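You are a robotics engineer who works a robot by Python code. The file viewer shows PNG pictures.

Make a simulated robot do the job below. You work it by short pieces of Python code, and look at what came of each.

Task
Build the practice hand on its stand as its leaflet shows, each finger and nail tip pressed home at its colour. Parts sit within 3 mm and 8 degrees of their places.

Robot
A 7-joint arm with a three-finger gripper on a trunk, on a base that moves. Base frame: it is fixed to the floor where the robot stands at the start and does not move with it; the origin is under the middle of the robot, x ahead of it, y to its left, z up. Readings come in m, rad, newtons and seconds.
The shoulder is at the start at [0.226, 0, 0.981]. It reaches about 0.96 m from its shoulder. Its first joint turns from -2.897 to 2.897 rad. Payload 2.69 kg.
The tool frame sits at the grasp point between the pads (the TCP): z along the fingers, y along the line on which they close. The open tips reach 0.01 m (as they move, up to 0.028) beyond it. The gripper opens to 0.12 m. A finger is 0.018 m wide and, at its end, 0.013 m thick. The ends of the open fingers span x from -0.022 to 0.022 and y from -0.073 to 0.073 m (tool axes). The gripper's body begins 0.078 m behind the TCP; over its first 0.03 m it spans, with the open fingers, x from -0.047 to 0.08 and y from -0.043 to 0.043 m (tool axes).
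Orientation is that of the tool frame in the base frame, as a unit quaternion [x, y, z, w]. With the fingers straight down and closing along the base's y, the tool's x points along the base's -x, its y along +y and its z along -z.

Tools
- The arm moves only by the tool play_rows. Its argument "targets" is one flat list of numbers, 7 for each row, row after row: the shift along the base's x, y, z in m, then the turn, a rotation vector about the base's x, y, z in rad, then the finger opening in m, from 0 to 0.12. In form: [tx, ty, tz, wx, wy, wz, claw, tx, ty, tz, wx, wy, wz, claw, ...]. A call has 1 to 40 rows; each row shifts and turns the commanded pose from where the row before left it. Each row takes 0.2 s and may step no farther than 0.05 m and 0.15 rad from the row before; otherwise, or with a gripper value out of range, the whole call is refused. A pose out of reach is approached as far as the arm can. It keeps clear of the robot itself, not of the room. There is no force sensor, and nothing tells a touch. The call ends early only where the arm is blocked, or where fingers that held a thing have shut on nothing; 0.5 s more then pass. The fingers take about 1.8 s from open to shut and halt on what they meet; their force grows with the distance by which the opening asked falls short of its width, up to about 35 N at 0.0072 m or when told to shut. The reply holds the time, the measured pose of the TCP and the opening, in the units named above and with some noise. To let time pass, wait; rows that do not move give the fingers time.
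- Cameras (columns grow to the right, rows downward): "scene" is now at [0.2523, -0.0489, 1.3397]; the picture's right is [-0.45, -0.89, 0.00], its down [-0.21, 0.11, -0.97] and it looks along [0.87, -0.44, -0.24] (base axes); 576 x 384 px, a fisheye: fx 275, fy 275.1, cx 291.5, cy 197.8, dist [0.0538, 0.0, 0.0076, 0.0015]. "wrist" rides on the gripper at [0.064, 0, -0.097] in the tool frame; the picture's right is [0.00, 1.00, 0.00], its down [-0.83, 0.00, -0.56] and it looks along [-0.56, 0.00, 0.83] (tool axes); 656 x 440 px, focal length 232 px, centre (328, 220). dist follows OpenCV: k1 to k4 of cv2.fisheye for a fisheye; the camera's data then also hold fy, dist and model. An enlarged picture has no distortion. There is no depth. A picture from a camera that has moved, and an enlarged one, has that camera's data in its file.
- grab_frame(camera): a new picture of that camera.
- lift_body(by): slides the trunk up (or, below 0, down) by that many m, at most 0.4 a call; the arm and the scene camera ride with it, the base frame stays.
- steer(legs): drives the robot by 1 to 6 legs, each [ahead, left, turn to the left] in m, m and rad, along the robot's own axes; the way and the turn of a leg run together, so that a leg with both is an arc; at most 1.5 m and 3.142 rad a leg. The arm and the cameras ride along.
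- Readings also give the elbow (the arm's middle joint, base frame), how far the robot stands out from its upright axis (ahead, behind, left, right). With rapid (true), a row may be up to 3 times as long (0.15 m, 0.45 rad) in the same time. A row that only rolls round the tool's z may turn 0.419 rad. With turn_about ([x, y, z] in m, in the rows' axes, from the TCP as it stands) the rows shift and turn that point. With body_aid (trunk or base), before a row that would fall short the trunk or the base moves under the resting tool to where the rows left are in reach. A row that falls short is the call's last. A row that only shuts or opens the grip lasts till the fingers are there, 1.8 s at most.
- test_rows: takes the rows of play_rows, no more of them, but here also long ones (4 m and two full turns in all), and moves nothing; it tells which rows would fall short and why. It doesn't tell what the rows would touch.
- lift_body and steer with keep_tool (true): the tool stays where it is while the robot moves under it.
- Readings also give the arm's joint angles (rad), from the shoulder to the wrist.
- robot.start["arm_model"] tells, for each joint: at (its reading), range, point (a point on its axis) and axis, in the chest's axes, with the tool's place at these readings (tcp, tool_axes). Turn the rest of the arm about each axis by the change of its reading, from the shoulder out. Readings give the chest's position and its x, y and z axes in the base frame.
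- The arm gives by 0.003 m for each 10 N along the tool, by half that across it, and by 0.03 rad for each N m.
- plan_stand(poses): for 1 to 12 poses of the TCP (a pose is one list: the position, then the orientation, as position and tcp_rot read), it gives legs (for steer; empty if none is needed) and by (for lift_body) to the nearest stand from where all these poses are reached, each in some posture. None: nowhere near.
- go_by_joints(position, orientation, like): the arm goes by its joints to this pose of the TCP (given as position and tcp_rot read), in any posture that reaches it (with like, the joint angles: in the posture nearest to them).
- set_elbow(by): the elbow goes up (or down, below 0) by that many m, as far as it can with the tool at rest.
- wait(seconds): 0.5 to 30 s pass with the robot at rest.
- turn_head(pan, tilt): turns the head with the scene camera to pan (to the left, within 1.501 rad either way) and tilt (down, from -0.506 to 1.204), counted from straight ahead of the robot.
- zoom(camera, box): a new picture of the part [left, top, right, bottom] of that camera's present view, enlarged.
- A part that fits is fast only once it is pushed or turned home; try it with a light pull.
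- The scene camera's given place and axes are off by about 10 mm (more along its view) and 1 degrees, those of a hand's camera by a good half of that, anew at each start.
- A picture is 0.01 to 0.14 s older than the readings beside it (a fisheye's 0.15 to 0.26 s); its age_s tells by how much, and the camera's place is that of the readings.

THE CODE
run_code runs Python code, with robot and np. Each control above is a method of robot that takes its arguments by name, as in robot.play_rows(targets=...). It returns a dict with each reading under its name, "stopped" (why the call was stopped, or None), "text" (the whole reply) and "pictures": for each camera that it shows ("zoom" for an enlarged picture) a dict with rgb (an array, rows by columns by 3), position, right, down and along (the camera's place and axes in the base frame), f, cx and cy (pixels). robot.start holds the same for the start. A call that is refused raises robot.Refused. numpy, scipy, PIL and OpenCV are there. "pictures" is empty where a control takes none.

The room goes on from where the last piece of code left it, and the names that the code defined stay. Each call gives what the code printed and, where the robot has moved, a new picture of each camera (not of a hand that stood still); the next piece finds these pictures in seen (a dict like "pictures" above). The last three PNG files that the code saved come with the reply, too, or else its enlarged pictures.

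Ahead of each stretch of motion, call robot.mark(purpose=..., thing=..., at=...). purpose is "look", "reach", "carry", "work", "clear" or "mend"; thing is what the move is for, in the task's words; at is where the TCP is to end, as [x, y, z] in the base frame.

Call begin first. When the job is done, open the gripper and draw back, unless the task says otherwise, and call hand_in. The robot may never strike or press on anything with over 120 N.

Request:
begin()

```text
The code runs in /workdir/runs/start0.
time: 0.0
position: [0.4615, -0.3616, 1.0834]
tcp_rot: [0.0, 1.0, 0.0, 0.0]
finger_gap: 0.1199
joint angles: [-0.016, 2.147, 1.162, 1.621, 0.941, 1.881, 1.311]
elbow: [0.5226, -0.0271, 1.1877]
trunk travel left (down, up): [-0.558, 0.055]
robot x, y, heading: [-0.0034, -0.0007, -0.0]
stands out: [0.593, 0.306, 0.306, 0.442]
chest position: [0.1255, -0.0005, 0.9817]
chest axes: [[1.0, 0.0, 0.0], [0.0, 1.0, 0.0], [0.0, 0.0, 1.0]]
head pan, tilt: [-0.469, 0.243]
at 0 s; pictures: scene, wrist
```

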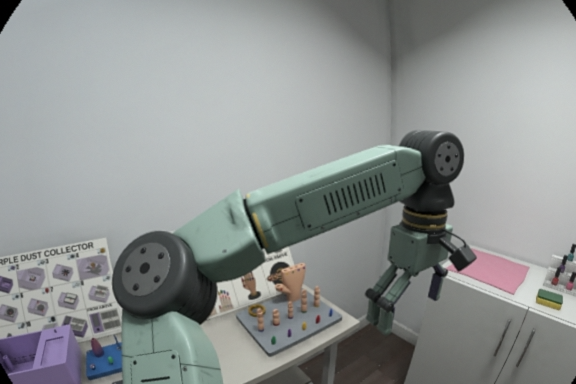

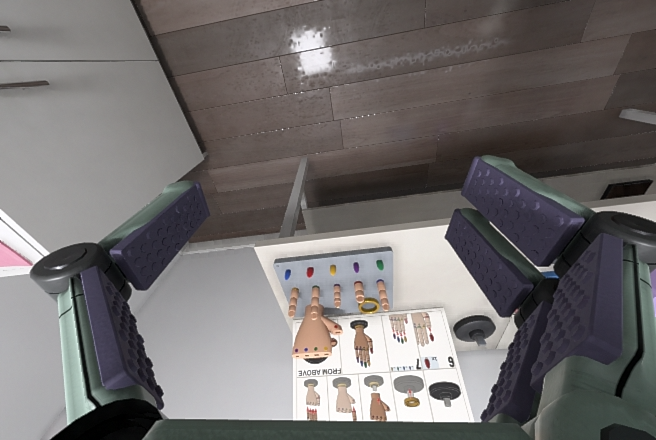

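```python
from PIL import Image
print(robot.start.keys())
print(robot.start['arm_model'])
def sv(p,name):
    Image.fromarray(p['rgb']).save(name)
z1=robot.zoom(camera='wrist',box=[280,300,480,433])
print(z1['text'])
p=z1['pictures']['zoom']; print({k:v for k,v in p.items() if k!='rgb'},p['rgb'].shape)
Image.fromarray(p['rgb'][::-1,::-1]).save('a.png')
z2=robot.zoom(camera='wrist',box=[260,235,420,365]); Image.fromarray(z2['pictures']['zoom']['rgb'][::-1,::-1]).save('b.png')
z3=robot.zoom(camera='scene',box=[205,245,365,360]); sv(z3['pictures']['zoom'],'c.png')
```

```text
dict_keys(['stopped', 'text', 'time', 'position', 'tcp_rot', 'finger_gap', 'joint angles', 'elbow', 'trunk travel left (down, up)', 'robot x, y, heading', 'stands out', 'chest position', 'chest axes', 'head pan, tilt', 'pictures', 'arm_model'])
{'at': [-0.01536, 2.14728, 1.16169, 1.62089, 0.94056, 1.88146, 1.31109], 'range': [[-2.86234, 2.86234], [-1.15192, 2.16421], [-2.56563, 2.56563], [0.03491, 2.56563], [-2.86234, 2.86234], [-2.00713, 2.00713], [-3.00197, 3.00197]], 'point': [[0.1, 0.0, 0.1], [0.1, 0.0, 0.0], [0.1905, 0.0014, 0.0589], [0.3946, -0.0279, 0.208], [0.3957, -0.135, 0.263], [0.3358, -0.3603, 0.3379], [0.3358, -0.3603, 0.2679]], 'axis': [[0.0, 0.0, -1.0], [0.0153, -0.9999, 0.0], [0.8383, 0.0128, 0.545], [0.5061, -0.39, -0.7692], [-0.2444, -0.9202, 0.3058], [0.9665, -0.2567, -0.0001], [-0.0001, 0.0, -1.0]], 'slides': [False, False, False, False, False, False, False], 'tcp': [0.3358, -0.3603, 0.1025], 'tool_axes': [[-1.0, 0.0, 0.0001], [0.0, 1.0, 0.0], [-0.0001, 0.0, -1.0]]}
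3.28 times; it has an f, cx and cy of its own
{'position': array([ 0.398 , -0.3606,  1.1808]), 'right': array([-5.8e-03,  1.0e+00, -8.0e-04]), 'down': array([0.8315, 0.0052, 0.5555]), 'along': array([ 0.5555,  0.0026, -0.8315]), 'f': 761.8, 'cx': 157.4, 'cy': -260.5, 'age_s': 0.053} (440, 656, 3)
at 0 s; pictures: a.png, b.png, c.png
```

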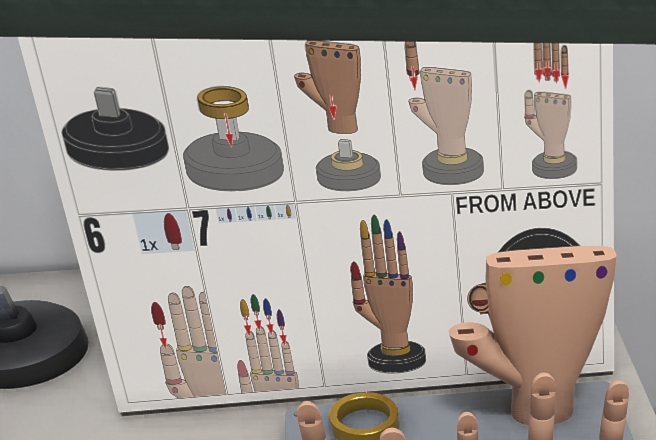

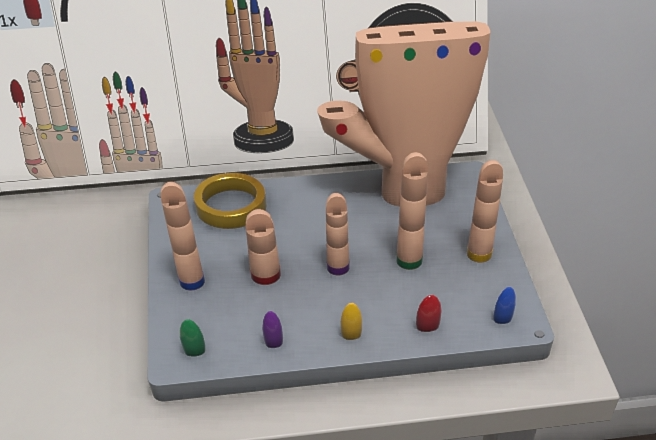

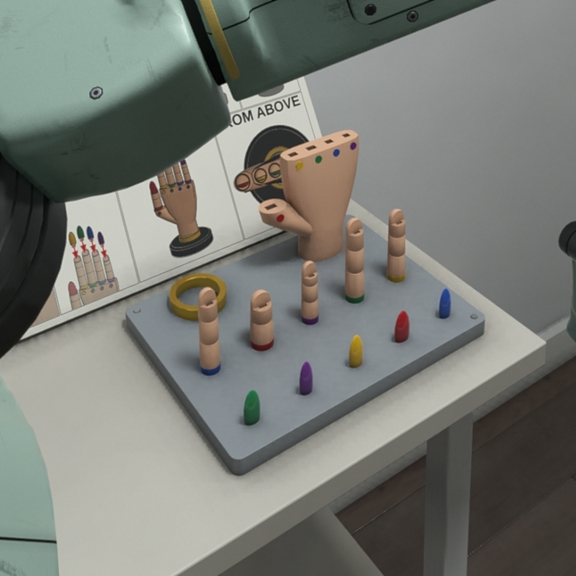

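```python
import cv2
def Z(cam,box,name=None,flip=False):
    p=robot.zoom(camera=cam,box=[float(b) for b in box])['pictures']['zoom']
    if name:
        Image.fromarray(p['rgb'][::-1,::-1] if flip else p['rgb']).save(name)
    return p
Z('wrist',[370,370,480,430],'a.png',True)
Z('wrist',[285,365,395,430],'b.png',True)
Z('wrist',[340,305,460,385],'c.png',True)
for c,p in robot.start['pictures'].items(): print(c,{k:v for k,v in p.items() if k!='rgb'})
```

```text
scene {'position': array([ 0.2523, -0.0489,  1.3397]), 'right': array([-0.4529, -0.8916,  0.    ]), 'down': array([-0.2143,  0.1089, -0.9707]), 'along': array([ 0.8654, -0.4396, -0.2404]), 'f': 275.0, 'cx': 291.5, 'cy': 197.8, 'fy': 275.1, 'dist': array([0.0538, 0.    , 0.0076, 0.0015]), 'model': 'fisheye', 'age_s': 0.189}
wrist {'position': array([ 0.398 , -0.3606,  1.1808]), 'right': array([-5.8e-03,  1.0e+00, -8.0e-04]), 'down': array([0.8315, 0.0052, 0.5555]), 'along': array([ 0.5555,  0.0026, -0.8315]), 'f': 232.2, 'cx': 328.0, 'cy': 220.0, 'age_s': 0.053}
at 0 s; pictures: a.png, b.png, c.png
```

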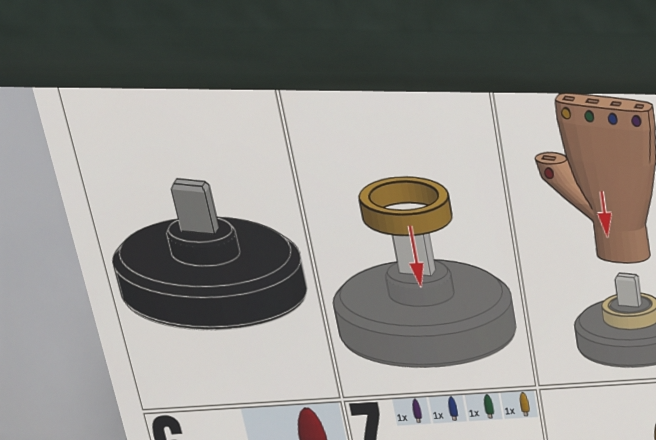

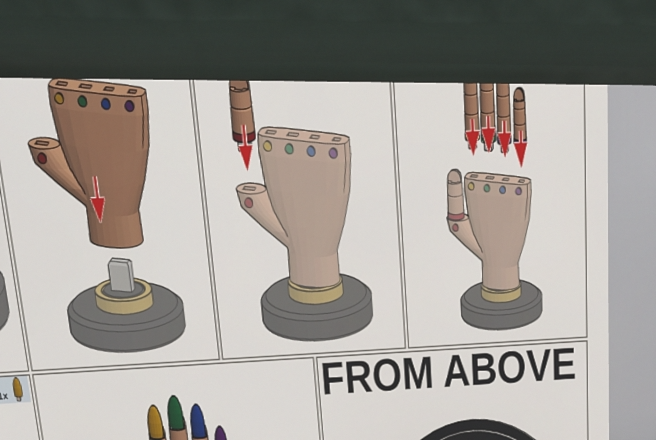

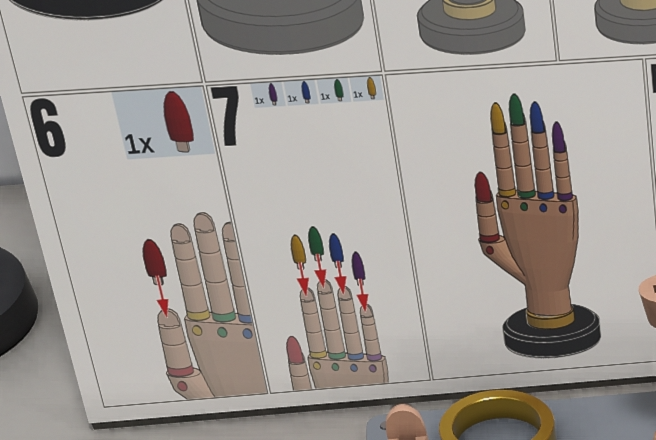

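```python
def ray(p,u,v):
    if p.get('model')=='fisheye':
        K=np.array([[p['f'],0,p['cx']],[0,p['fy'],p['cy']],[0,0,1]])
        x,y=cv2.fisheye.undistortPoints(np.array([[[u,v]]],float),K,np.array(p['dist'],float))[0,0]
    else:
        x=(u-p['cx'])/p['f']; y=(v-p['cy'])/p.get('fy',p['f'])
    d=x*np.array(p['right'])+y*np.array(p['down'])+np.array(p['along'])
    return np.array(p['position']),d/np.linalg.norm(d)
def tri(rays):
    A=np.zeros((3,3));b=np.zeros(3)
    for o,d in rays:
        M=np.eye(3)-np.outer(d,d);A+=M;b+=M@o
    X=np.linalg.solve(A,b)
    return X,[np.linalg.norm(np.cross(X-o,d)) for o,d in rays]
def onz(p,u,v,z):
    o,d=ray(p,u,v);return o+d*(z-o[2])/d[2]
def proj(p,X):
    d=np.array(X)-p['position'];x,y,z=d@p['right'],d@p['down'],d@p['along']
    if p.get('model')=='fisheye':
        K=np.array([[p['f'],0,p['cx']],[0,p['fy'],p['cy']],[0,0,1]])
        return cv2.fisheye.distortPoints(np.array([[[x/z,y/z]]]),K,np.array(p['dist'],float))[0,0]
    return np.array([p['cx']+p['f']*x/z,p['cy']+p.get('fy',p['f'])*y/z])
np.set_printoptions(precision=4,suppress=True,linewidth=160)
w1=Z('wrist',[270,240,400,327],'a.png')
w2=Z('wrist',[420,290,530,364],'b.png')
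s1=Z('scene',[235,255,345,365],'c.png')
for p in (w1,w2,s1): print({k:v for k,v in p.items() if k!='rgb'})
```

```text
{'position': array([ 0.398 , -0.3606,  1.1808]), 'right': array([-0.0058,  1.    , -0.0008]), 'down': array([0.8315, 0.0052, 0.5555]), 'along': array([ 0.5555,  0.0026, -0.8315]), 'f': 1171.9, 'cx': 292.7, 'cy': -100.4, 'age_s': 0.053}
{'position': array([ 0.398 , -0.3606,  1.1808]), 'right': array([-0.0058,  1.    , -0.0008]), 'down': array([0.8315, 0.0052, 0.5555]), 'along': array([ 0.5555,  0.0026, -0.8315]), 'f': 1380.9, 'cx': -546.1, 'cy': -416.2, 'age_s': 0.053}
{'position': array([ 0.2523, -0.0489,  1.3397]), 'right': array([-0.4529, -0.8916,  0.    ]), 'down': array([-0.2143,  0.1089, -0.9707]), 'along': array([ 0.8654, -0.4396, -0.2404]), 'f': 1207.1, 'cx': 295.4, 'cy': -254.2, 'age_s': 0.189}
at 0 s; pictures: a.png, b.png, c.png
```

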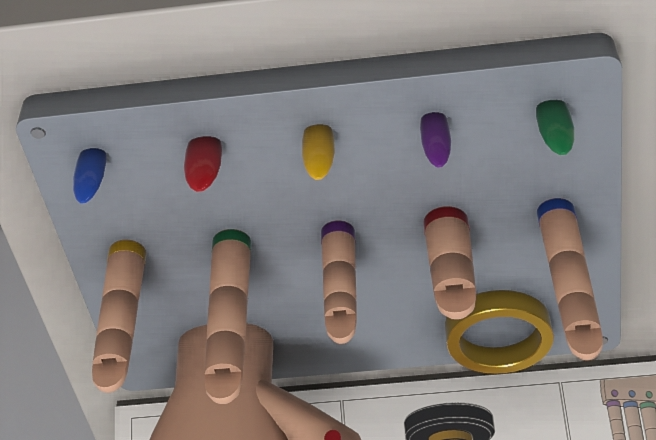

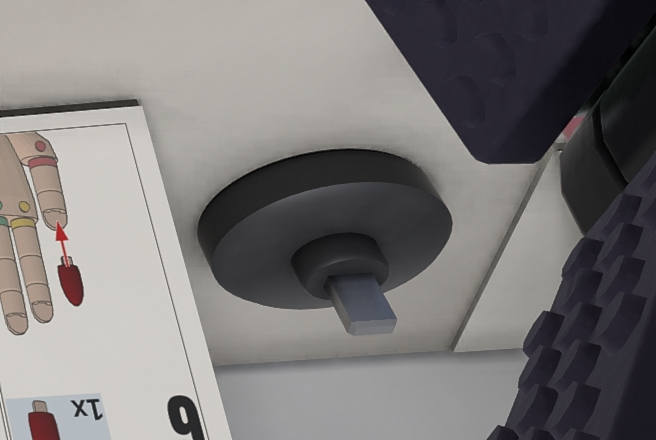

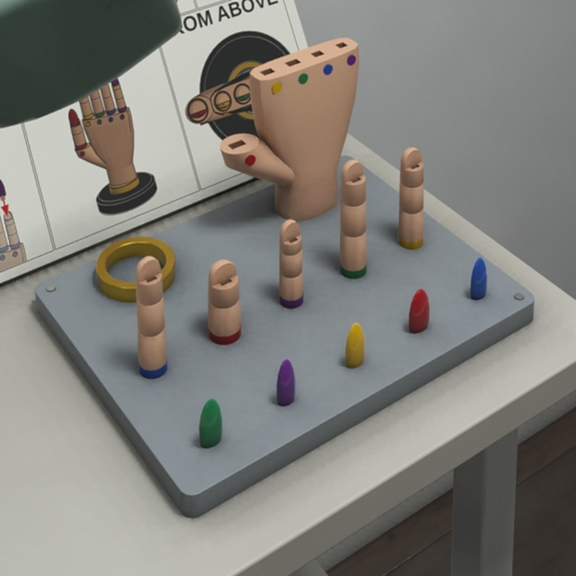

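```python
pairs={'screwR':((38,132),(518.5,296)),'screwL':((604,340),(51,288)),
'nblue':((84,202),(480,257)),'nred':((201,191),(420,289)),'nyel':((318,179),(356,323)),'npur':((439,166),(287,360)),'ngreen':((562,154),(211,399)),
'fyel':((107,390),(412,148)),'fgreen':((223,402),(353,160)),'fpur':((341,343),(290,220)),'fred':((457,318),(222,260)),'fblue':((586,359),(148,257)),
'ring':((500,338),(135,262)),'reddot':((333,436),(250,160))}
for k,(a,b) in pairs.items():
    print(k,*tri([ray(w1,*a),ray(s1,*b)]))
```

```text
screwR [ 0.7664 -0.4687  0.8196] [np.float64(0.004891276645702577), np.float64(0.00489127664570244)]
screwL [ 0.8965 -0.2064  0.8279] [np.float64(0.004465622360465684), np.float64(0.004465622360465942)]
nblue [ 0.7782 -0.446   0.8477] [np.float64(0.0046029297887484446), np.float64(0.004602929788748527)]
nred [ 0.7702 -0.3968  0.8482] [np.float64(0.004263409386552503), np.float64(0.004263409386552581)]
nyel [ 0.7627 -0.3485  0.8482] [np.float64(0.004146482433008703), np.float64(0.0041464824330090045)]
npur [ 0.7535 -0.2997  0.8493] [np.float64(0.004131450847310381), np.float64(0.004131450847310417)]
ngreen [ 0.7456 -0.2511  0.8502] [np.float64(0.004221714980801216), np.float64(0.004221714980801234)]
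fyel [ 0.8461 -0.437   0.8887] [np.float64(0.0038884974676783603), np.float64(0.00388849746767821)]
fgreen [ 0.8374 -0.3874  0.8994] [np.float64(0.003746862199938373), np.float64(0.003746862199938146)]
fpur [ 0.8284 -0.3385  0.8778] [np.float64(0.003631481068522969), np.float64(0.0036314810685230087)]
fred [ 0.8202 -0.2896  0.8716] [np.float64(0.0038245872677624246), np.float64(0.0038245872677624003)]
fblue [ 0.8128 -0.2414  0.8955] [np.float64(0.003359599649578349), np.float64(0.0033595996495782874)]
ring [ 0.8886 -0.2589  0.8333] [np.float64(0.004954252942482039), np.float64(0.004954252942482145)]
reddot [ 0.8915 -0.3406  0.8814] [np.float64(0.004272584102314628), np.float64(0.004272584102314142)]
at 0 s; pictures: none, as the robot has not moved
```

```python
g1=Z('scene',[350,240,450,340],'a.png')
g2=Z('wrist',[420,140,656,330],'b.png')
g3=Z('wrist',[20,150,256,330],'c.png')
print(onz(w2,373,328,0.855), onz(w2,350,322,0.855), onz(w2,396,319,0.855))
W0=robot.start['pictures']['wrist'];S0=robot.start['pictures']['scene']
for uv in [(255,246),(445,226),(293,319),(443,307),(460,352)]: print(uv,onz(W0,*uv,0.805))
```

```text
[1.0095 0.0498 0.855 ] [1.0046 0.0378 0.855 ] [1.002  0.0571 0.855 ]
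(255, 246) [ 0.7158 -0.5127  0.805 ]
(445, 226) [ 0.6619 -0.1277  0.805 ]
(293, 319) [ 0.9738 -0.4528  0.805 ]
(443, 307) [ 0.9186 -0.0595  0.805 ]
(460, 352) [1.1442 0.0573 0.805 ]
at 0 s; pictures: a.png, b.png, c.png
```

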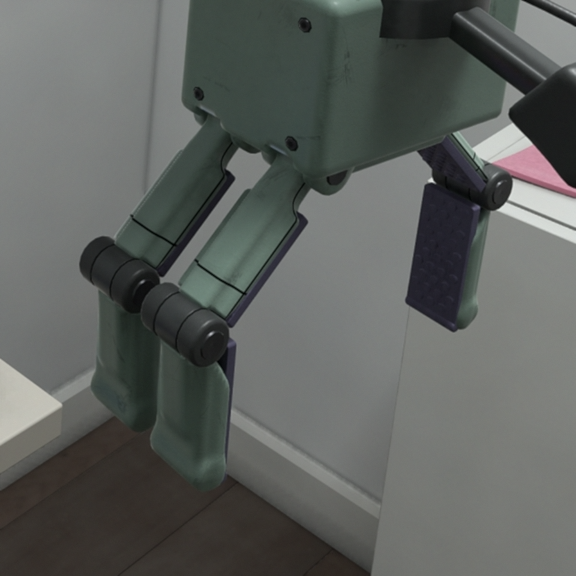

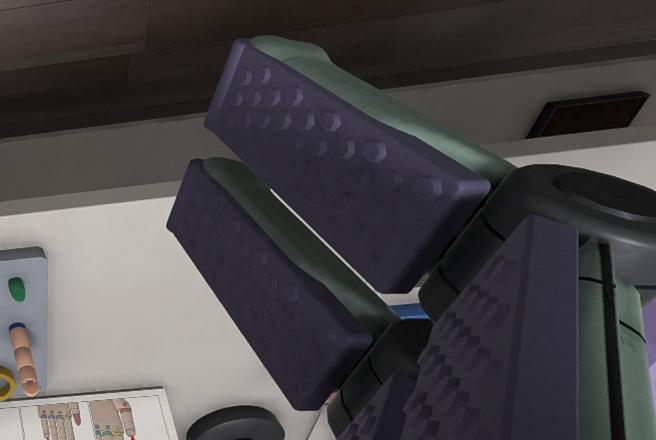

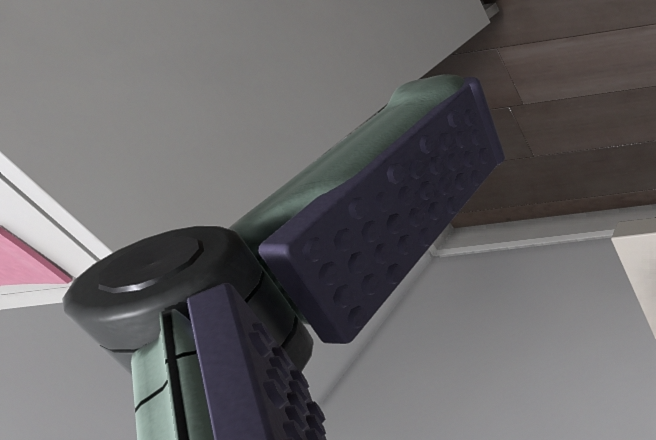

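```python
from scipy.spatial.transform import Rotation as Rot
from scipy.optimize import least_squares
AM=robot.start['arm_model']
def fk(q,full=False):
    R=np.eye(3);t=np.zeros(3);pts=[]
    for i in range(7):
        a=np.array(AM['axis'][i]);a=a/np.linalg.norm(a);p=np.array(AM['point'][i])
        pts.append(R@p+t)
        Ri=Rot.from_rotvec(a*(q[i]-AM['at'][i])).as_matrix()
        t=R@(p-Ri@p)+t;R=R@Ri
    P=R@np.array(AM['tcp'])+t;O=R@np.array(AM['tool_axes']).T
    return (P,O,pts) if full else (P,O)
lo,hi=np.array(AM['range']).T
def Rdown(yaw): return Rot.from_rotvec([0,0,yaw])*Rot.from_quat([0,1,0,0])
def ik(P,O,base,zc,q0,w=0.002):
    Rb=Rot.from_rotvec([0,0,base[2]]).as_matrix();c=np.array([base[0],base[1],zc])+Rb@[0.129,0,0]
    Pc=Rb.T@(np.array(P)-c);Oc=Rb.T@O
    def f(q):
        p,o=fk(q);return np.r_[p-Pc,0.3*Rot.from_matrix(o@Oc.T).as_rotvec(),w*(q-q0)]
    s=least_squares(f,np.clip(q0,lo+1e-3,hi-1e-3),bounds=(lo,hi))
    return s.x,np.linalg.norm(s.fun[:6]),Rb@fk(s.x,True)[2][3]+c
q0=np.array(robot.start['joint angles'])
T={'ring':[0.889,-0.259,0.85],'stand':[1.0,0.04,0.85],'palm':[0.91,-0.39,0.94],'top':[1.0,0.04,1.08],'ng':[0.746,-0.251,0.86],'nb':[0.778,-0.446,0.86],'ngup':[0.78,-0.2,1.06]}
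for base in [(0.24,-0.12,0),(0.27,-0.05,0),(0.26,-0.2,0)]:
  for yaw in (0.15+np.pi/2,0.15-np.pi/2):
    print(base,yaw)
    for k,P in T.items():
        q,e,el=ik(P,Rdown(yaw).as_matrix(),base,0.982,q0);print('  ',k,q.round(2),round(e,4),el.round(2))
```

```text
(0.24, -0.12, 0) 1.7207963267948965
   ring [-0.71  2.03  1.59  1.98  1.15  1.38  0.2 ] 0.0 [0.74 0.06 1.14]
   stand [-1.08  1.86  1.6   1.55  1.28  1.55  0.96] 0.0 [0.66 0.17 1.08]
   palm [-0.32  2.12  1.59  1.6   1.02  1.54  0.16] 0.0 [ 0.77 -0.06  1.17]
   top [-0.95  2.09  1.37  1.12  1.16  1.95  1.11] 0.0 [0.68 0.11 1.17]
   ng [-0.91  2.14  1.38  2.4   1.04  1.28 -0.05] 0.0 [0.68 0.09 1.18]
   nb [-0.2   2.16  1.67  1.95  1.04  1.28 -0.22] 0.0 [ 0.77 -0.09  1.18]
   ngup [-1.05  2.15  0.96  2.    0.78  1.78  0.2 ] 0.0 [0.64 0.12 1.2 ]
(0.24, -0.12, 0) -1.4207963267948966
   ring [-0.57  1.42  1.18  2.05  1.55  2.01  3.  ] 0.0444 [0.79 0.04 0.94]
   stand [-1.1   2.16  1.93  2.2   1.82  0.95  3.  ] 0.2087 [0.64 0.14 1.17]
   palm [-0.22  1.62  1.12  1.68  1.48  2.01  3.  ] 0.0308 [ 0.83 -0.07  1.02]
   top [-1.    1.77  0.93  1.85  1.29  2.01  3.  ] 0.2492 [0.68 0.16 1.07]
   ng [-0.71  1.51  1.16  2.4   1.3   1.89  2.84] 0.0 [0.76 0.09 0.97]
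   nb [-0.18  1.73  1.38  1.95  1.35  1.69  2.77] 0.0 [ 0.82 -0.09  1.05]
   ngup [-0.81  1.87  0.83  2.05  0.91  2.01  3.  ] 0.0234 [0.72 0.1  1.11]
(0.27, -0.05, 0) 1.7207963267948965
   ring [-0.54  2.07  1.62  1.98  1.12  1.34  0.05] 0.0 [0.79 0.08 1.15]
   stand [-1.07  1.89  1.58  1.74  1.25  1.51  0.77] 0.0 [0.69 0.23 1.1 ]
   palm [-0.14  2.12  1.62  1.53  1.02  1.54  0.05] 0.0 [ 0.81 -0.04  1.17]
   top [-0.97  2.11  1.29  1.34  1.08  1.93  0.89] 0.0 [0.7  0.18 1.17]
   ng [-0.64  2.16  1.41  2.36  1.03  1.26 -0.27] 0.0 [0.76 0.1  1.19]
   nb [ 0.02  2.12  1.71  1.82  1.06  1.33 -0.32] 0.0 [ 0.81 -0.09  1.17]
   ngup [-0.83  2.16  0.96  2.01  0.77  1.77 -0.03] 0.0 [0.71 0.14 1.2 ]
(0.27, -0.05, 0) -1.4207963267948966
   ring [-0.42  1.41  1.17  1.99  1.57  2.    3.  ] 0.0078 [0.84 0.06 0.94]
   stand [-1.04  2.16  1.79  2.24  1.64  1.08  3.  ] 0.1775 [0.68 0.19 1.18]
   palm [-0.05  1.63  1.13  1.56  1.51  2.01  3.  ] 0.0087 [ 0.86 -0.07  1.02]
   top [-0.93  1.79  0.91  1.87  1.22  2.01  3.  ] 0.201 [0.73 0.21 1.08]
   ng [-0.48  1.6   1.21  2.36  1.29  1.8   2.64] 0.0 [0.83 0.09 1.  ]
   nb [0.03 1.76 1.42 1.82 1.35 1.67 2.69] 0.0 [ 0.85 -0.09  1.05]
   ngup [-0.61  1.91  0.85  2.01  0.9   2.01  2.88] 0.0 [0.79 0.12 1.12]
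(0.26, -0.2, 0) 1.7207963267948965
   ring [-0.96  2.    1.52  2.11  1.17  1.4   0.3 ] 0.0 [0.7  0.05 1.13]
   stand [-1.21  1.84  1.59  1.5   1.3   1.57  1.13] 0.0 [0.65 0.11 1.08]
   palm [-0.59  2.16  1.51  1.81  0.98  1.49  0.21] 0.0 [ 0.76 -0.06  1.19]
   top [-1.06  2.08  1.36  1.07  1.2   1.97  1.28] 0.0 [0.67 0.05 1.16]
   ng [-1.19  1.96  1.25  2.53  1.09  1.43  0.06] 0.0 [0.64 0.09 1.13]
   nb [-0.47  2.16  1.53  2.18  1.05  1.27 -0.21] 0.0 [ 0.77 -0.1   1.18]
   ngup [-1.25  2.01  0.85  2.07  0.8   1.9   0.29] 0.0 [0.61 0.09 1.16]
(0.26, -0.2, 0) -1.4207963267948966
   ring [-0.77  1.43  1.18  2.2   1.48  2.01  3.  ] 0.0626 [0.77 0.03 0.95]
   stand [-1.23  2.16  2.05  2.21  2.04  0.8   3.  ] 0.2304 [0.62 0.08 1.17]
   palm [-0.43  1.62  1.09  1.87  1.39  2.01  3.  ] 0.0306 [ 0.83 -0.08  1.01]
   top [-1.12  1.75  0.91  1.9   1.29  2.01  3.  ] 0.2857 [0.67 0.1  1.07]
   ng [-0.95  1.39  1.07  2.53  1.25  2.01  2.96] 0.0001 [0.72 0.07 0.93]
   nb [-0.39  1.67  1.29  2.18  1.33  1.74  2.74] 0.0 [ 0.83 -0.1   1.03]
   ngup [-1.02  1.82  0.73  2.17  0.84  2.01  3.  ] 0.0567 [0.69 0.08 1.1 ]
at 0 s; pictures: none, as the robot has not moved
```

```python
robot.mark(purpose='reach',thing='ring of the practice hand',at=[0.712,-0.481,1.083])
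r=robot.steer(legs=[[0.25,-0.12,0.0]]);print(r['text'])
robot.mark(purpose='look',thing='tray and stand',at=list(map(float,r['position'])))
r=robot.turn_head(pan=-0.22,tilt=0.68);print(r['text'])
print(r['pictures'].keys())
```

```text
time: 2.2
position: [0.7099, -0.4802, 1.0827]
tcp_rot: [0.0, 1.0, 0.0, 0.0]
finger_gap: 0.1199
joint angles: [-0.016, 2.147, 1.162, 1.621, 0.941, 1.881, 1.311]
elbow: [0.7707, -0.145, 1.19]
trunk travel left (down, up): [-0.558, 0.055]
robot x, y, heading: [0.2435, -0.1189, -0.005]
stands out: [0.594, 0.306, 0.306, 0.442]
chest position: [0.3745, -0.1199, 0.9815]
chest axes: [[1.0, 0.0001, -0.0002], [-0.0001, 1.0, 0.0], [0.0002, 0.0, 1.0]]
head pan, tilt: [-0.469, 0.243]
time: 3.5
position: [0.7103, -0.4804, 1.0828]
tcp_rot: [0.0, 1.0, 0.0, 0.0]
finger_gap: 0.1199
joint angles: [-0.016, 2.147, 1.162, 1.621, 0.941, 1.881, 1.311]
elbow: [0.7709, -0.1486, 1.1876]
trunk travel left (down, up): [-0.558, 0.055]
robot x, y, heading: [0.244, -0.1192, -0.005]
stands out: [0.593, 0.306, 0.306, 0.442]
chest position: [0.3749, -0.1201, 0.9816]
chest axes: [[1.0, 0.0001, 0.0], [-0.0001, 1.0, 0.0], [0.0, 0.0, 1.0]]
head pan, tilt: [-0.22, 0.682]
dict_keys([])
at 3 s; pictures: scene, wrist
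```

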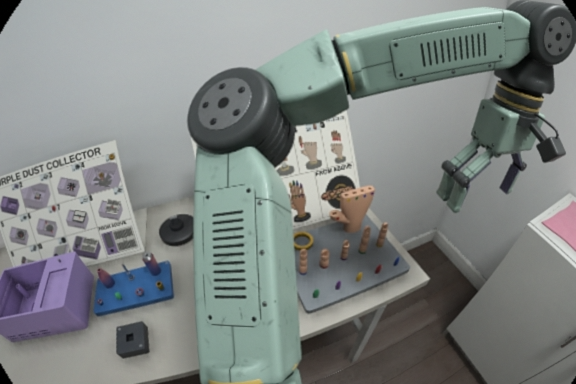

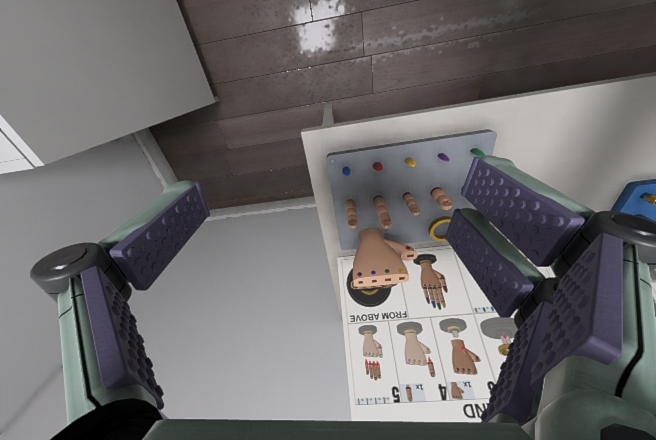

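```python
z=robot.zoom(camera='wrist',box=[320,130,480,237]);print(z.keys(),z['text'])
g=robot.grab_frame(camera='wrist');print(g.keys(),g['text'])
for i in range(4):
    p=robot.grab_frame(camera='wrist')['pictures']['wrist'];print({k:v for k,v in p.items() if k!='rgb'})
w3=Z('wrist',[325,140,465,234],'a.png')
w4=Z('wrist',[335,210,465,297],'b.png')
s2=Z('scene',[285,180,415,310],'c.png')
print({k:v for k,v in s2.items() if k!='rgb'})
W1=seen['wrist'];S1=seen['scene']
```

```text
dict_keys(['stopped', 'text', '4.10 times; it has an f, cx and cy of its own', 'pictures']) 4.10 times; it has an f, cx and cy of its own
dict_keys(['stopped', 'text', 'taken', 'pictures']) taken
{'position': array([ 0.6476, -0.4806,  1.1806]), 'right': array([-0.005,  1.   ,  0.   ]), 'down': array([0.8321, 0.0041, 0.5547]), 'along': array([ 0.5547,  0.0028, -0.8321]), 'f': 232.2, 'cx': 328.0, 'cy': 220.0, 'age_s': 0.028}
{'position': array([ 0.6476, -0.4806,  1.1806]), 'right': array([-0.005,  1.   ,  0.   ]), 'down': array([0.8321, 0.0041, 0.5547]), 'along': array([ 0.5547,  0.0028, -0.8321]), 'f': 232.2, 'cx': 328.0, 'cy': 220.0, 'age_s': 0.028}
{'position': array([ 0.6476, -0.4806,  1.1806]), 'right': array([-0.005,  1.   ,  0.   ]), 'down': array([0.8321, 0.0041, 0.5547]), 'along': array([ 0.5547,  0.0028, -0.8321]), 'f': 232.2, 'cx': 328.0, 'cy': 220.0, 'age_s': 0.028}
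{'position': array([ 0.6476, -0.4806,  1.1806]), 'right': array([-0.005,  1.   ,  0.   ]), 'down': array([0.8321, 0.0041, 0.5547]), 'along': array([ 0.5547,  0.0028, -0.8321]), 'f': 232.2, 'cx': 328.0, 'cy': 220.0, 'age_s': 0.028}
{'position': array([ 0.5001, -0.1412,  1.2939]), 'right': array([-0.2176, -0.976 ,  0.    ]), 'down': array([-0.6154,  0.1372, -0.7762]), 'along': array([ 0.7576, -0.1689, -0.6305]), 'f': 1094.5, 'cx': 27.2, 'cy': 76.3, 'age_s': 0.198}
at 3 s; pictures: a.png, b.png, c.png
```

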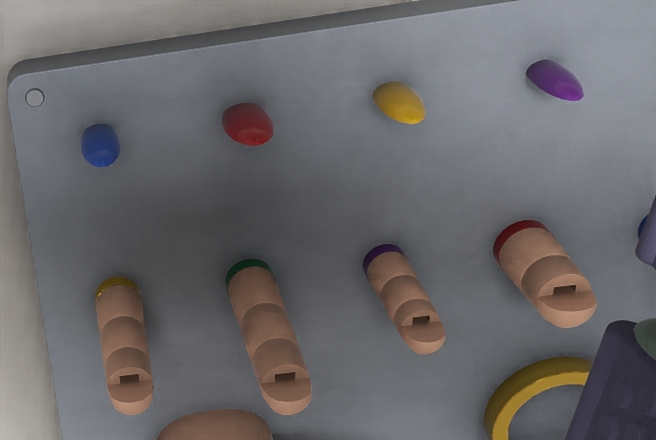

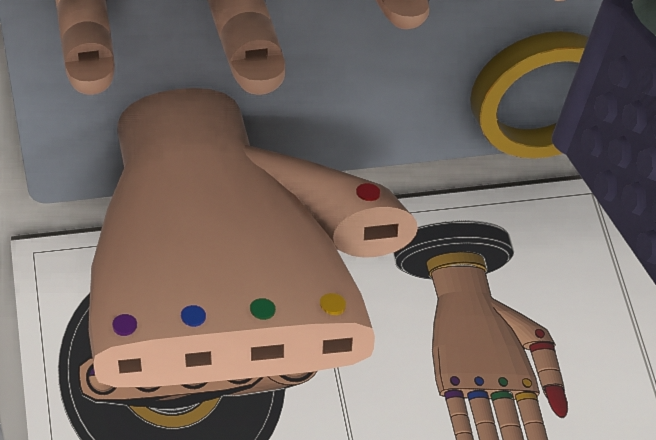

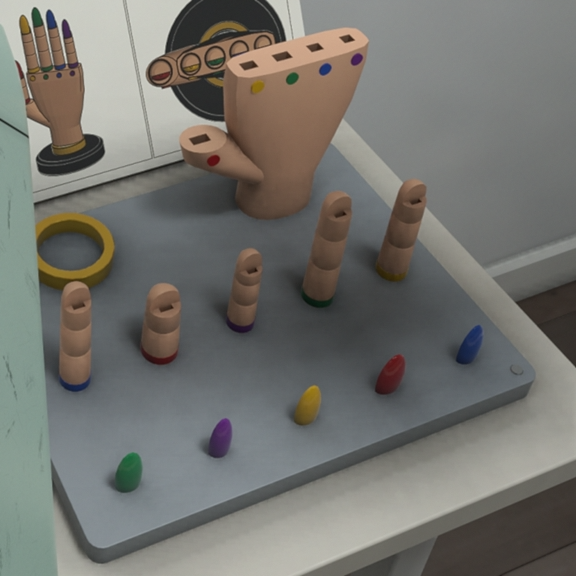

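```python
import time, pickle
def mosaic_w(box=(0,0,656,440),k=6):
    l,t,r_,b=box; tw,th=656/k,440/k
    nx=int(np.ceil((r_-l)/tw-1e-6));ny=int(np.ceil((b-t)/th-1e-6))
    l=min(l,656-nx*tw);t=min(t,440-ny*th);l=max(l,0);t=max(t,0)
    img=np.zeros((ny*440,nx*656,3),np.uint8)
    for i in range(nx):
        for j in range(ny):
            p=Z('wrist',[l+i*tw,t+j*th,min(656,l+(i+1)*tw),min(440,t+(j+1)*th)])
            if i==0 and j==0: m=dict(p)
            else:
                if abs(p['cx']+i*656-m['cx'])>0.3 or abs(p['cy']+j*440-m['cy'])>0.3 or abs(p['f']-m['f'])>0.3: print('mismatch',i,j,p['cx']+i*656-m['cx'],p['cy']+j*440-m['cy'],p['f'])
            img[j*440:(j+1)*440,i*656:(i+1)*656]=p['rgb']
    m['rgb']=img;return m
t0=time.time()
M1=mosaic_w((300,125,518,418),6);print(time.time()-t0,{k:v for k,v in M1.items() if k!='rgb'},M1['rgb'].shape)
s3=Z('scene',[150,202,206,258],'b.png');print({k:v for k,v in s3.items() if k!='rgb'},s3['rgb'].shape)
Image.fromarray(M1['rgb'][::-1,::-1]).save('a.png')
```

```text
mismatch 0 1 0.09999999999999432 -0.10000000000002274 1392.2
mismatch 0 2 0.0 -0.5 1393.9
mismatch 0 3 0.0 -0.40000000000009095 1393.9
mismatch 1 0 0.4000000000000057 -0.3000000000000682 1392.6
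mismatch 1 1 0.5999999999999943 -0.10000000000002274 1392.2
mismatch 1 2 0.4000000000000057 0.0 1392.6
mismatch 1 3 0.4000000000000057 0.5 1392.6
4.429402589797974 {'position': array([ 0.6476, -0.4806,  1.1806]), 'right': array([-0.005,  1.   ,  0.   ]), 'down': array([0.8321, 0.0041, 0.5547]), 'along': array([ 0.5547,  0.0028, -0.8321]), 'f': 1393.9, 'cx': 168.1, 'cy': 570.2, 'age_s': 0.028} (1760, 1312, 3)
{'position': array([ 0.5001, -0.1412,  1.2939]), 'right': array([-0.2176, -0.976 ,  0.    ]), 'down': array([-0.6154,  0.1372, -0.7762]), 'along': array([ 0.7576, -0.1689, -0.6305]), 'f': 2148.7, 'cx': 1237.2, 'cy': 13.2, 'age_s': 0.198} (576, 576, 3)
at 3 s; pictures: b.png, a.png
```

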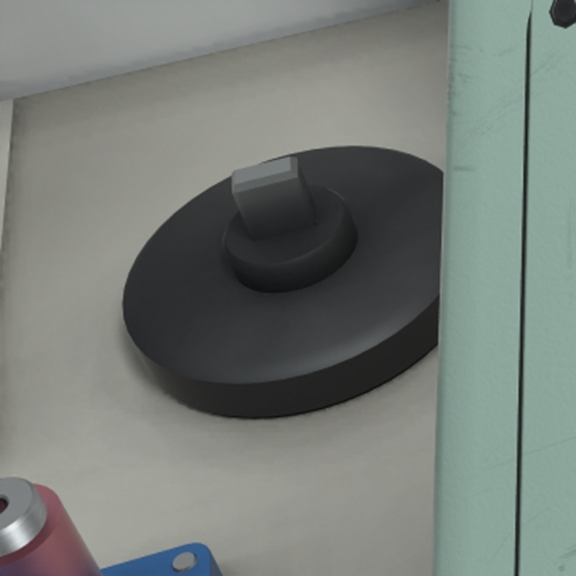

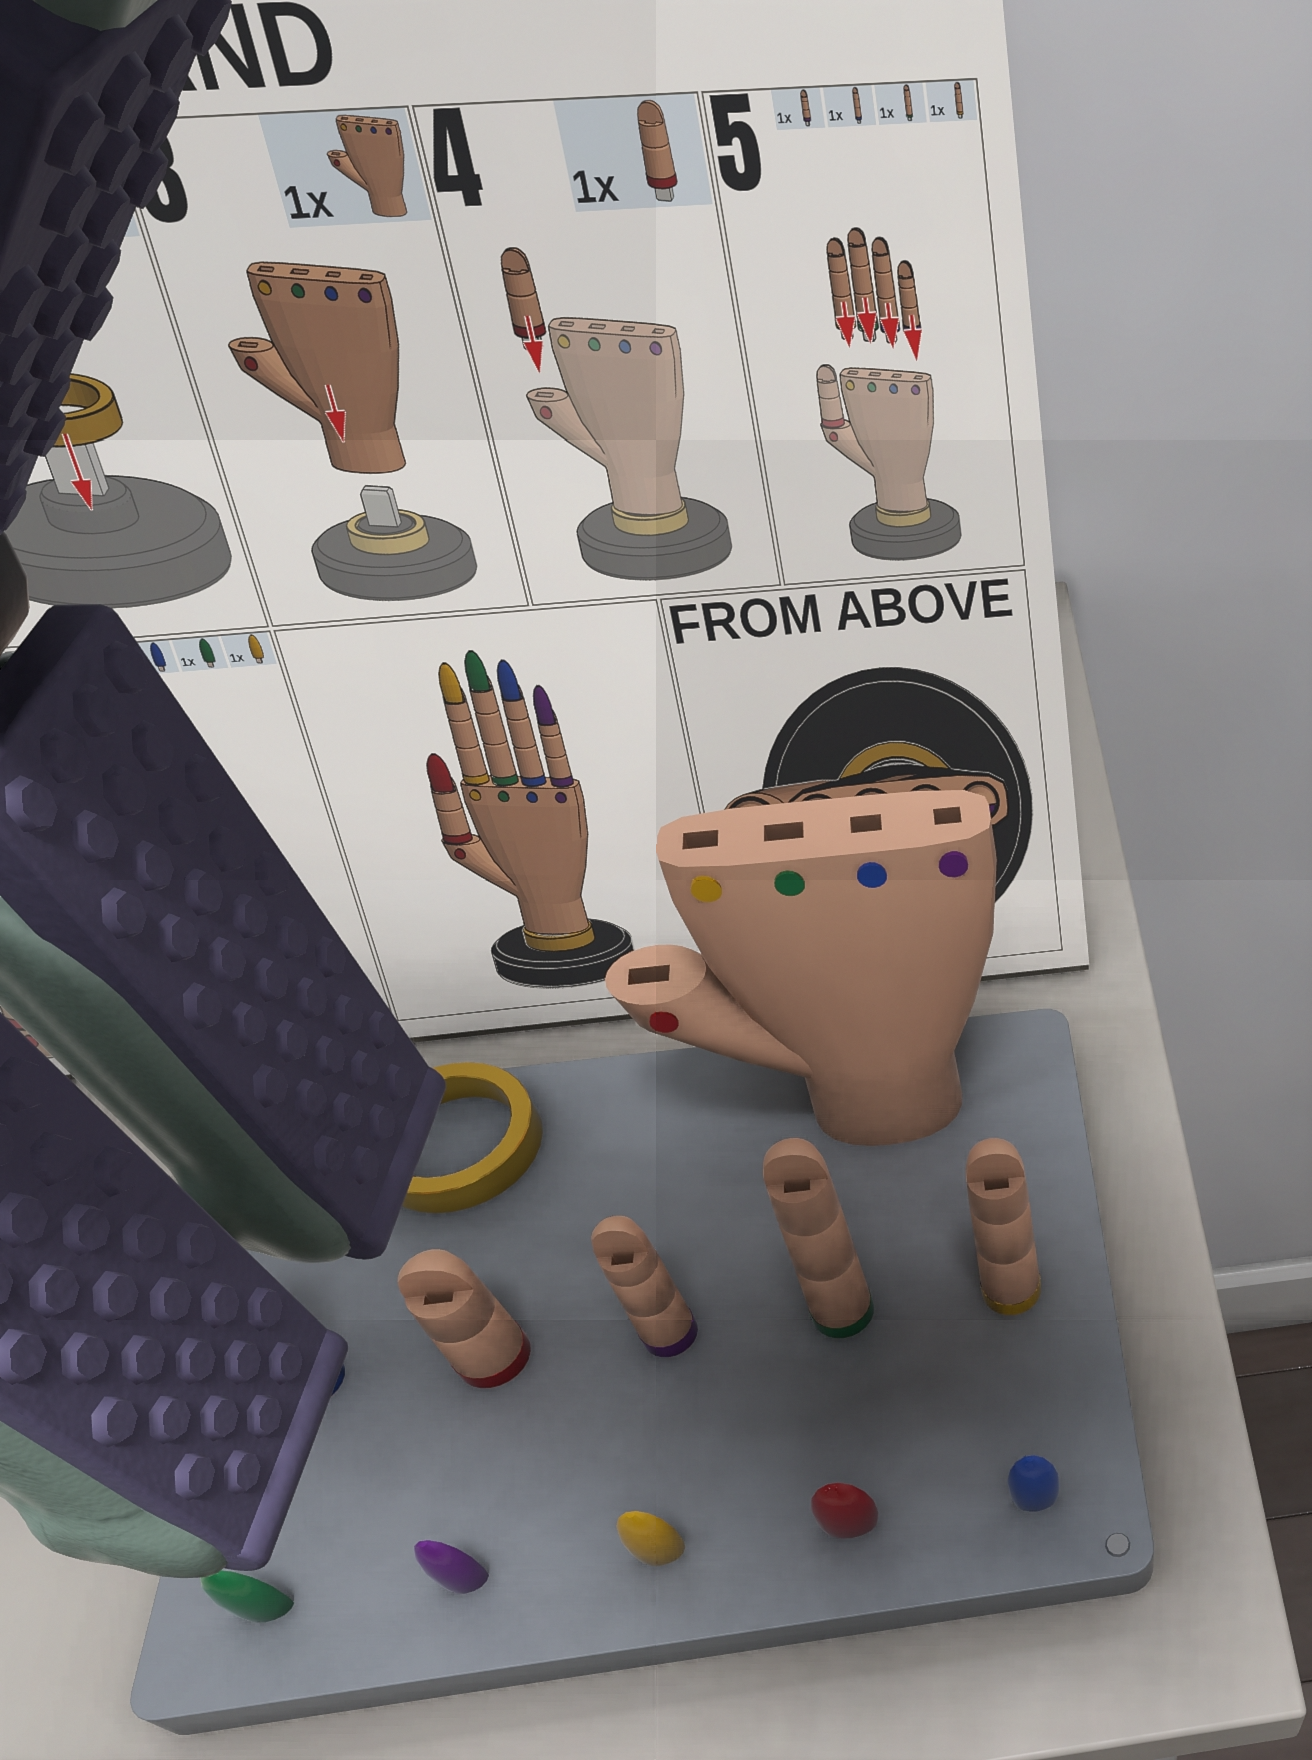

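```python
ST={}
last=r
def snap(name,box=(0,0,656,440),k=5):
    m=mosaic_w(box,k); m['tcp']=np.array(last['position']);m['rot']=np.array(last['tcp_rot']);m['gap']=last['finger_gap'];m['q']=np.array(last['joint angles'])
    ST[name]=m;return m
m=snap('s1')
print(last['tcp_rot'],last['position'])
H,W_=M1['rgb'].shape[:2]
fl=lambda u,v:(W_-u,H-v)
pp={'screwR':((38,132),fl(1117.5,1544.5)),'sy':((110.5,361),fl(996,1185)),'sg':((224,371),fl(797,1187)),'sp':((341,314),fl(622,1259)),'sr':((455,288),fl(435,1299)),'reddot':((333,436),fl(664,1022))}
for k,(a,b) in pp.items(): print(k,*tri([ray(w1,*a),ray(M1,*b)]))
print('leaf BR',tri([ray(w1,117,405),ray(M1,*fl(1088,966))]))
print('stand',tri([ray(w2,373,329),ray(s3,263,171)]))
# pad corners in the tool frame
Rt=Rot.from_quat(last['tcp_rot']).as_matrix()
for uv,y in [((270,1560),.06),((346,1345),.06),((384,1250),.06),((444,1082),.06)]:
    o,d=ray(M1,*fl(*uv));o=Rt.T@(o-last['position']);d=Rt.T@d;print(o,o+d*(y-o[1])/d[1])
```

```text
[0.0, 1.0, 0.0, 0.0] [0.7103, -0.4804, 1.0828]
screwR [ 0.782  -0.4733  0.7976] [np.float64(0.0009833033125792538), np.float64(0.0009833033125788903)]
sy [ 0.8627 -0.4392  0.8592] [np.float64(0.0008274273321522564), np.float64(0.0008274273321524646)]
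sg [ 0.8545 -0.3874  0.8698] [np.float64(0.001019755321549011), np.float64(0.0010197553215489283)]
sp [ 0.845  -0.3357  0.8475] [np.float64(0.00118673867261684), np.float64(0.0011867386726167693)]
sr [ 0.8351 -0.2843  0.8414] [np.float64(0.0016482554734848975), np.float64(0.0016482554734850669)]
reddot [ 0.9184 -0.3374  0.8614] [np.float64(0.0018548281083794619), np.float64(0.0018548281083793985)]
leaf BR (array([ 1.0168, -0.4579,  0.7812]), [np.float64(0.0008960505751634154), np.float64(0.000896050575163371)])
stand (array([0.9982, 0.0369, 0.8661]), [np.float64(0.005173394061562355), np.float64(0.005173394061562412)])
[ 0.0627 -0.0002 -0.0978] [ 0.031  0.06  -0.004]
[ 0.0627 -0.0002 -0.0978] [ 0.0146  0.06   -0.0042]
[ 0.0627 -0.0002 -0.0978] [ 0.006   0.06   -0.0037]
[ 0.0627 -0.0002 -0.0978] [-0.0108  0.06   -0.0038]
at 3 s; pictures: 057_zoom.png, 058_zoom.png, 059_zoom.png
```

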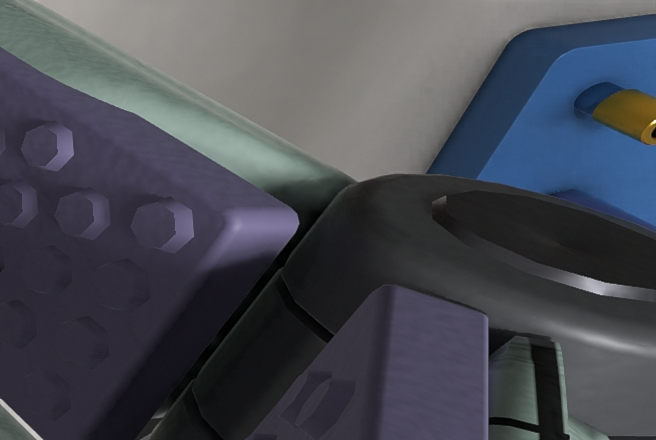

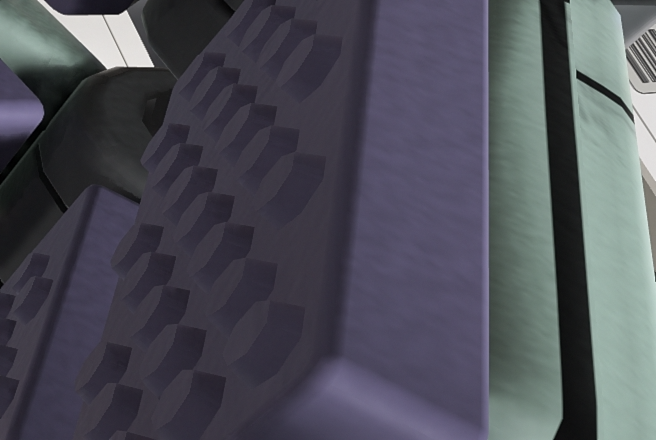

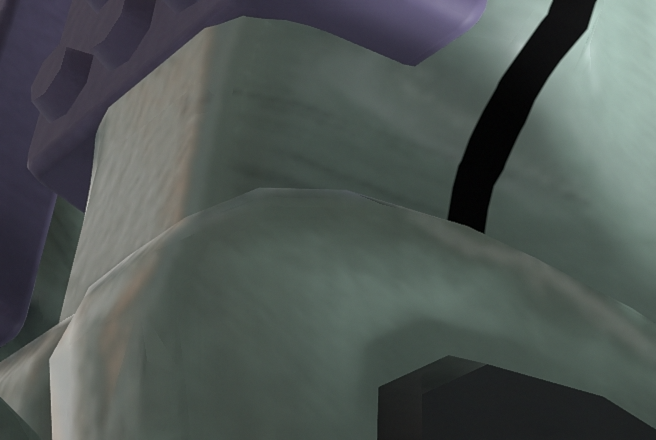

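```python
def crop(m,u,v,w,h,s=1,name=None,grid=0):
    u0=int(round(u-w/2));v0=int(round(v-h/2))
    im=Image.fromarray(m['rgb']).crop((u0,v0,u0+w,v0+h)).resize((int(w*s),int(h*s)),Image.BICUBIC)
    c={k:m[k] for k in m if k!='rgb'};c['rgb']=np.array(im);c['f']=m['f']*s;c['cx']=(m['cx']-u0)*s;c['cy']=(m['cy']-v0)*s
    if name: im.save(name)
    return c
m=ST['s1'];print(m['f'],m['cx'],m['cy'])
cl=crop(m,800,1200,700,700,1,'a.png');cr=crop(m,2600,1180,900,900,1,'b.png')
print(Rt.T@m['right'],Rt.T@m['down'],Rt.T@m['along'])
P,O=fk(last['joint angles']);print(P+last['chest position'],O)
```

```text
1161.2 1640.0 1100.0
[0.005 1.    0.   ] [-0.8321  0.0041 -0.5547] [-0.5547  0.0028  0.8321]
[ 0.7111 -0.4804  1.0839] [[-1.     -0.0009 -0.0001]
 [-0.0009  1.     -0.0002]
 [ 0.0001 -0.0002 -1.    ]]
at 3 s; pictures: a.png, b.png
```

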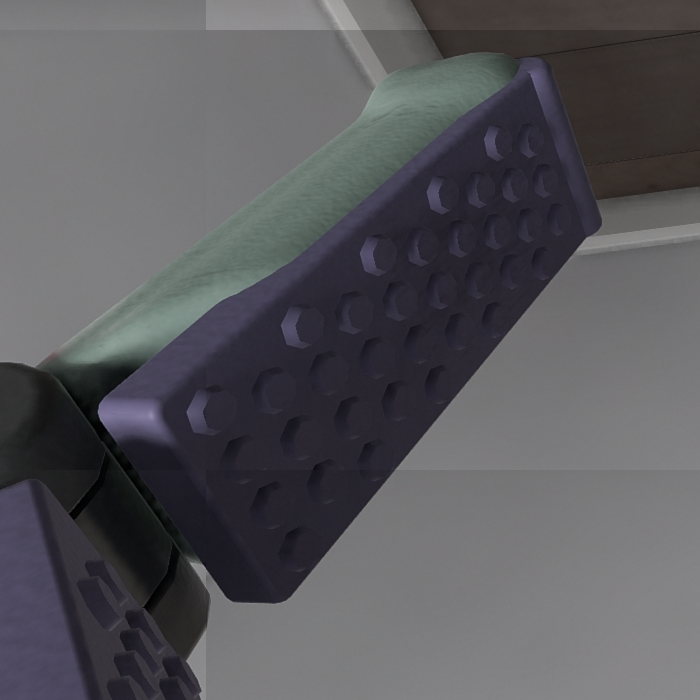

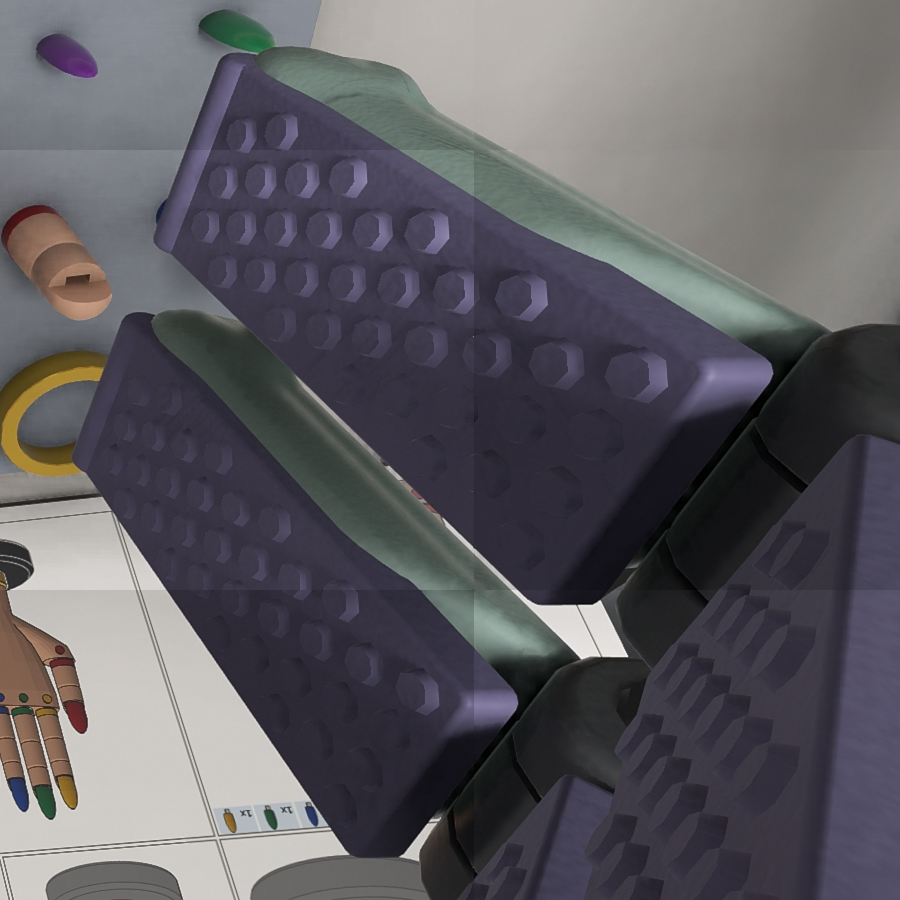

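```python
Rn=np.array([[0,1,0],[-0.83,0,-0.56],[-0.56,0,0.83]]).T;Rn=Rot.from_matrix(Rn).as_matrix()
bl=[(501,143),(445,194),(381,256),(309,327),(219,411)];bn=[(278,132),(344,177),(422,231),(514,295),(628,375)];bf=[(165,398),(214,457),(271,523),(336,601),(412,691)]
def pj(c,Rc,tc,X):
    d=Rc.T@(np.array(X)-tc);return np.array([c['cx']+c['f']*d[0]/d[2],c['cy']+c['f']*d[1]/d[2]])
def res(x):
    Rc=Rot.from_rotvec(x[:3]).as_matrix()@Rn;tc=x[3:6];xb,z0,dz,d,wt,wb,zb,yb=x[6:]
    o=[]
    for c,s,x0,B,tip,base in [(cl,-1,0,bl,[(547,62),(602,230)],[(160,412),(288,600)]),(cr,1,d,bn,[(224,57),(154,243)],[(708,372),(533,603)]),(cr,1,-d,bf,[(125,316),(73,462)],[(470,705),(350,855)])]:
        for i,b in enumerate(B):o+=list(pj(c,Rc,tc,[x0+xb,s*.06,z0-i*dz])-b)
        for sg,b in zip((1,-1),tip):o+=list(0.5*(pj(c,Rc,tc,[x0+sg*wt,s*.06,0.01])-b))
        for sg,b in zip((1,-1),base):o+=list(0.3*(pj(c,Rc,tc,[x0+sg*wb,s*yb,zb])-b))
    return np.array(o)
s=least_squares(res,[0,0,0,.064,0,-.097,.006,.005,.007,.013,.009,.009,-.03,.0605]);print(s.x,np.abs(s.fun).max(),s.fun.std())
print(np.sqrt(np.diag(np.linalg.inv(s.jac.T@s.jac)))*s.fun.std())
padfit=s.x.copy()
```

```text
[ 0.0014 -0.0005 -0.0101  0.0542 -0.0021 -0.0863  0.0064 -0.0002  0.0085  0.0129  0.009   0.0084 -0.0364  0.0609] 2.6129930340586043 1.015624814670145
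[0.0016 0.0013 0.0012 0.0002 0.0002 0.0001 0.0001 0.0001 0.     0.     0.0001 0.0001 0.0002 0.0002]
at 3 s; pictures: none, as the robot has not moved
```

```python
def camR(p): return Rot.from_matrix(np.array([p['right'],p['down'],p['along']]).T).as_matrix()
Rg=Rt.T@camR(m);tg=Rt.T@(m['position']-m['tcp'])
CAL={'Rc':Rot.from_rotvec(padfit[:3]).as_matrix()@Rn,'tc':padfit[3:6].copy(),'fs':1.0}
def toolpose(p):
    R=camR(p)@Rg.T;return p['position']-R@tg,R
def cw(p):
    t,R=toolpose(p);c=dict(p);Rw=R@CAL['Rc'];c['position']=t+R@CAL['tc'];c['right'],c['down'],c['along']=Rw.T;c['f']=p['f']*CAL['fs'];return c
for k,(a,b) in pp.items(): print(k,*tri([ray(cw(w1),*a),ray(cw(M1),*b)]))
print('leaf BR',tri([ray(cw(w1),117,405),ray(cw(M1),*fl(1088,966))]))
for z in (0.795,0.80,0.81):
    print(onz(cw(w1),500,338,z),onz(cw(w1),446,338,z),onz(cw(w1),553,338,z))
def overlay(c,pts,name,col=(255,0,0),lines=()):
    im=c['rgb'].copy()
    for L in lines:
        q=np.array([proj(c,X) for X in L])-0.5
        cv2.polylines(im,[np.round(q*16).astype(np.int32)],False,col,1,cv2.LINE_AA,4)
    for X in pts:
        u,v=proj(c,X)-0.5;cv2.circle(im,(int(u*16),int(v*16)),32,col,-1,cv2.LINE_AA,4)
    if name: Image.fromarray(im).save(name)
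    return im
Image.fromarray(m['rgb'][::-1,::-1]).resize((1640,1100)).save('a.png')
```

```text
screwR [ 0.7925 -0.4744  0.7891] [np.float64(0.0001403487765605072), np.float64(0.00014034877656025012)]
sy [ 0.8723 -0.4398  0.8509] [np.float64(0.00014857629184425648), np.float64(0.00014857629184413762)]
sg [ 0.8641 -0.3882  0.861 ] [np.float64(1.0557091100350171e-05), np.float64(1.0557091100357514e-05)]
sp [ 0.8547 -0.3366  0.8384] [np.float64(0.00013457547378782926), np.float64(0.00013457547378783295)]
sr [ 0.8448 -0.2853  0.8319] [np.float64(0.0005761747102727142), np.float64(0.0005761747102724273)]
reddot [ 0.928  -0.3379  0.8525] [np.float64(0.0007791984269479707), np.float64(0.0007791984269478043)]
leaf BR (array([ 1.0263, -0.4578,  0.7741]), [np.float64(9.938373548722247e-05), np.float64(9.93837354873226e-05)])
[ 0.9318 -0.2506  0.795 ] [ 0.9322 -0.2785  0.795 ] [ 0.9314 -0.2233  0.795 ]
[ 0.9248 -0.2521  0.8   ] [ 0.9251 -0.2796  0.8   ] [ 0.9244 -0.2252  0.8   ]
[ 0.9107 -0.2551  0.81  ] [ 0.9111 -0.2818  0.81  ] [ 0.9104 -0.2289  0.81  ]
at 3 s; pictures: a.png
```

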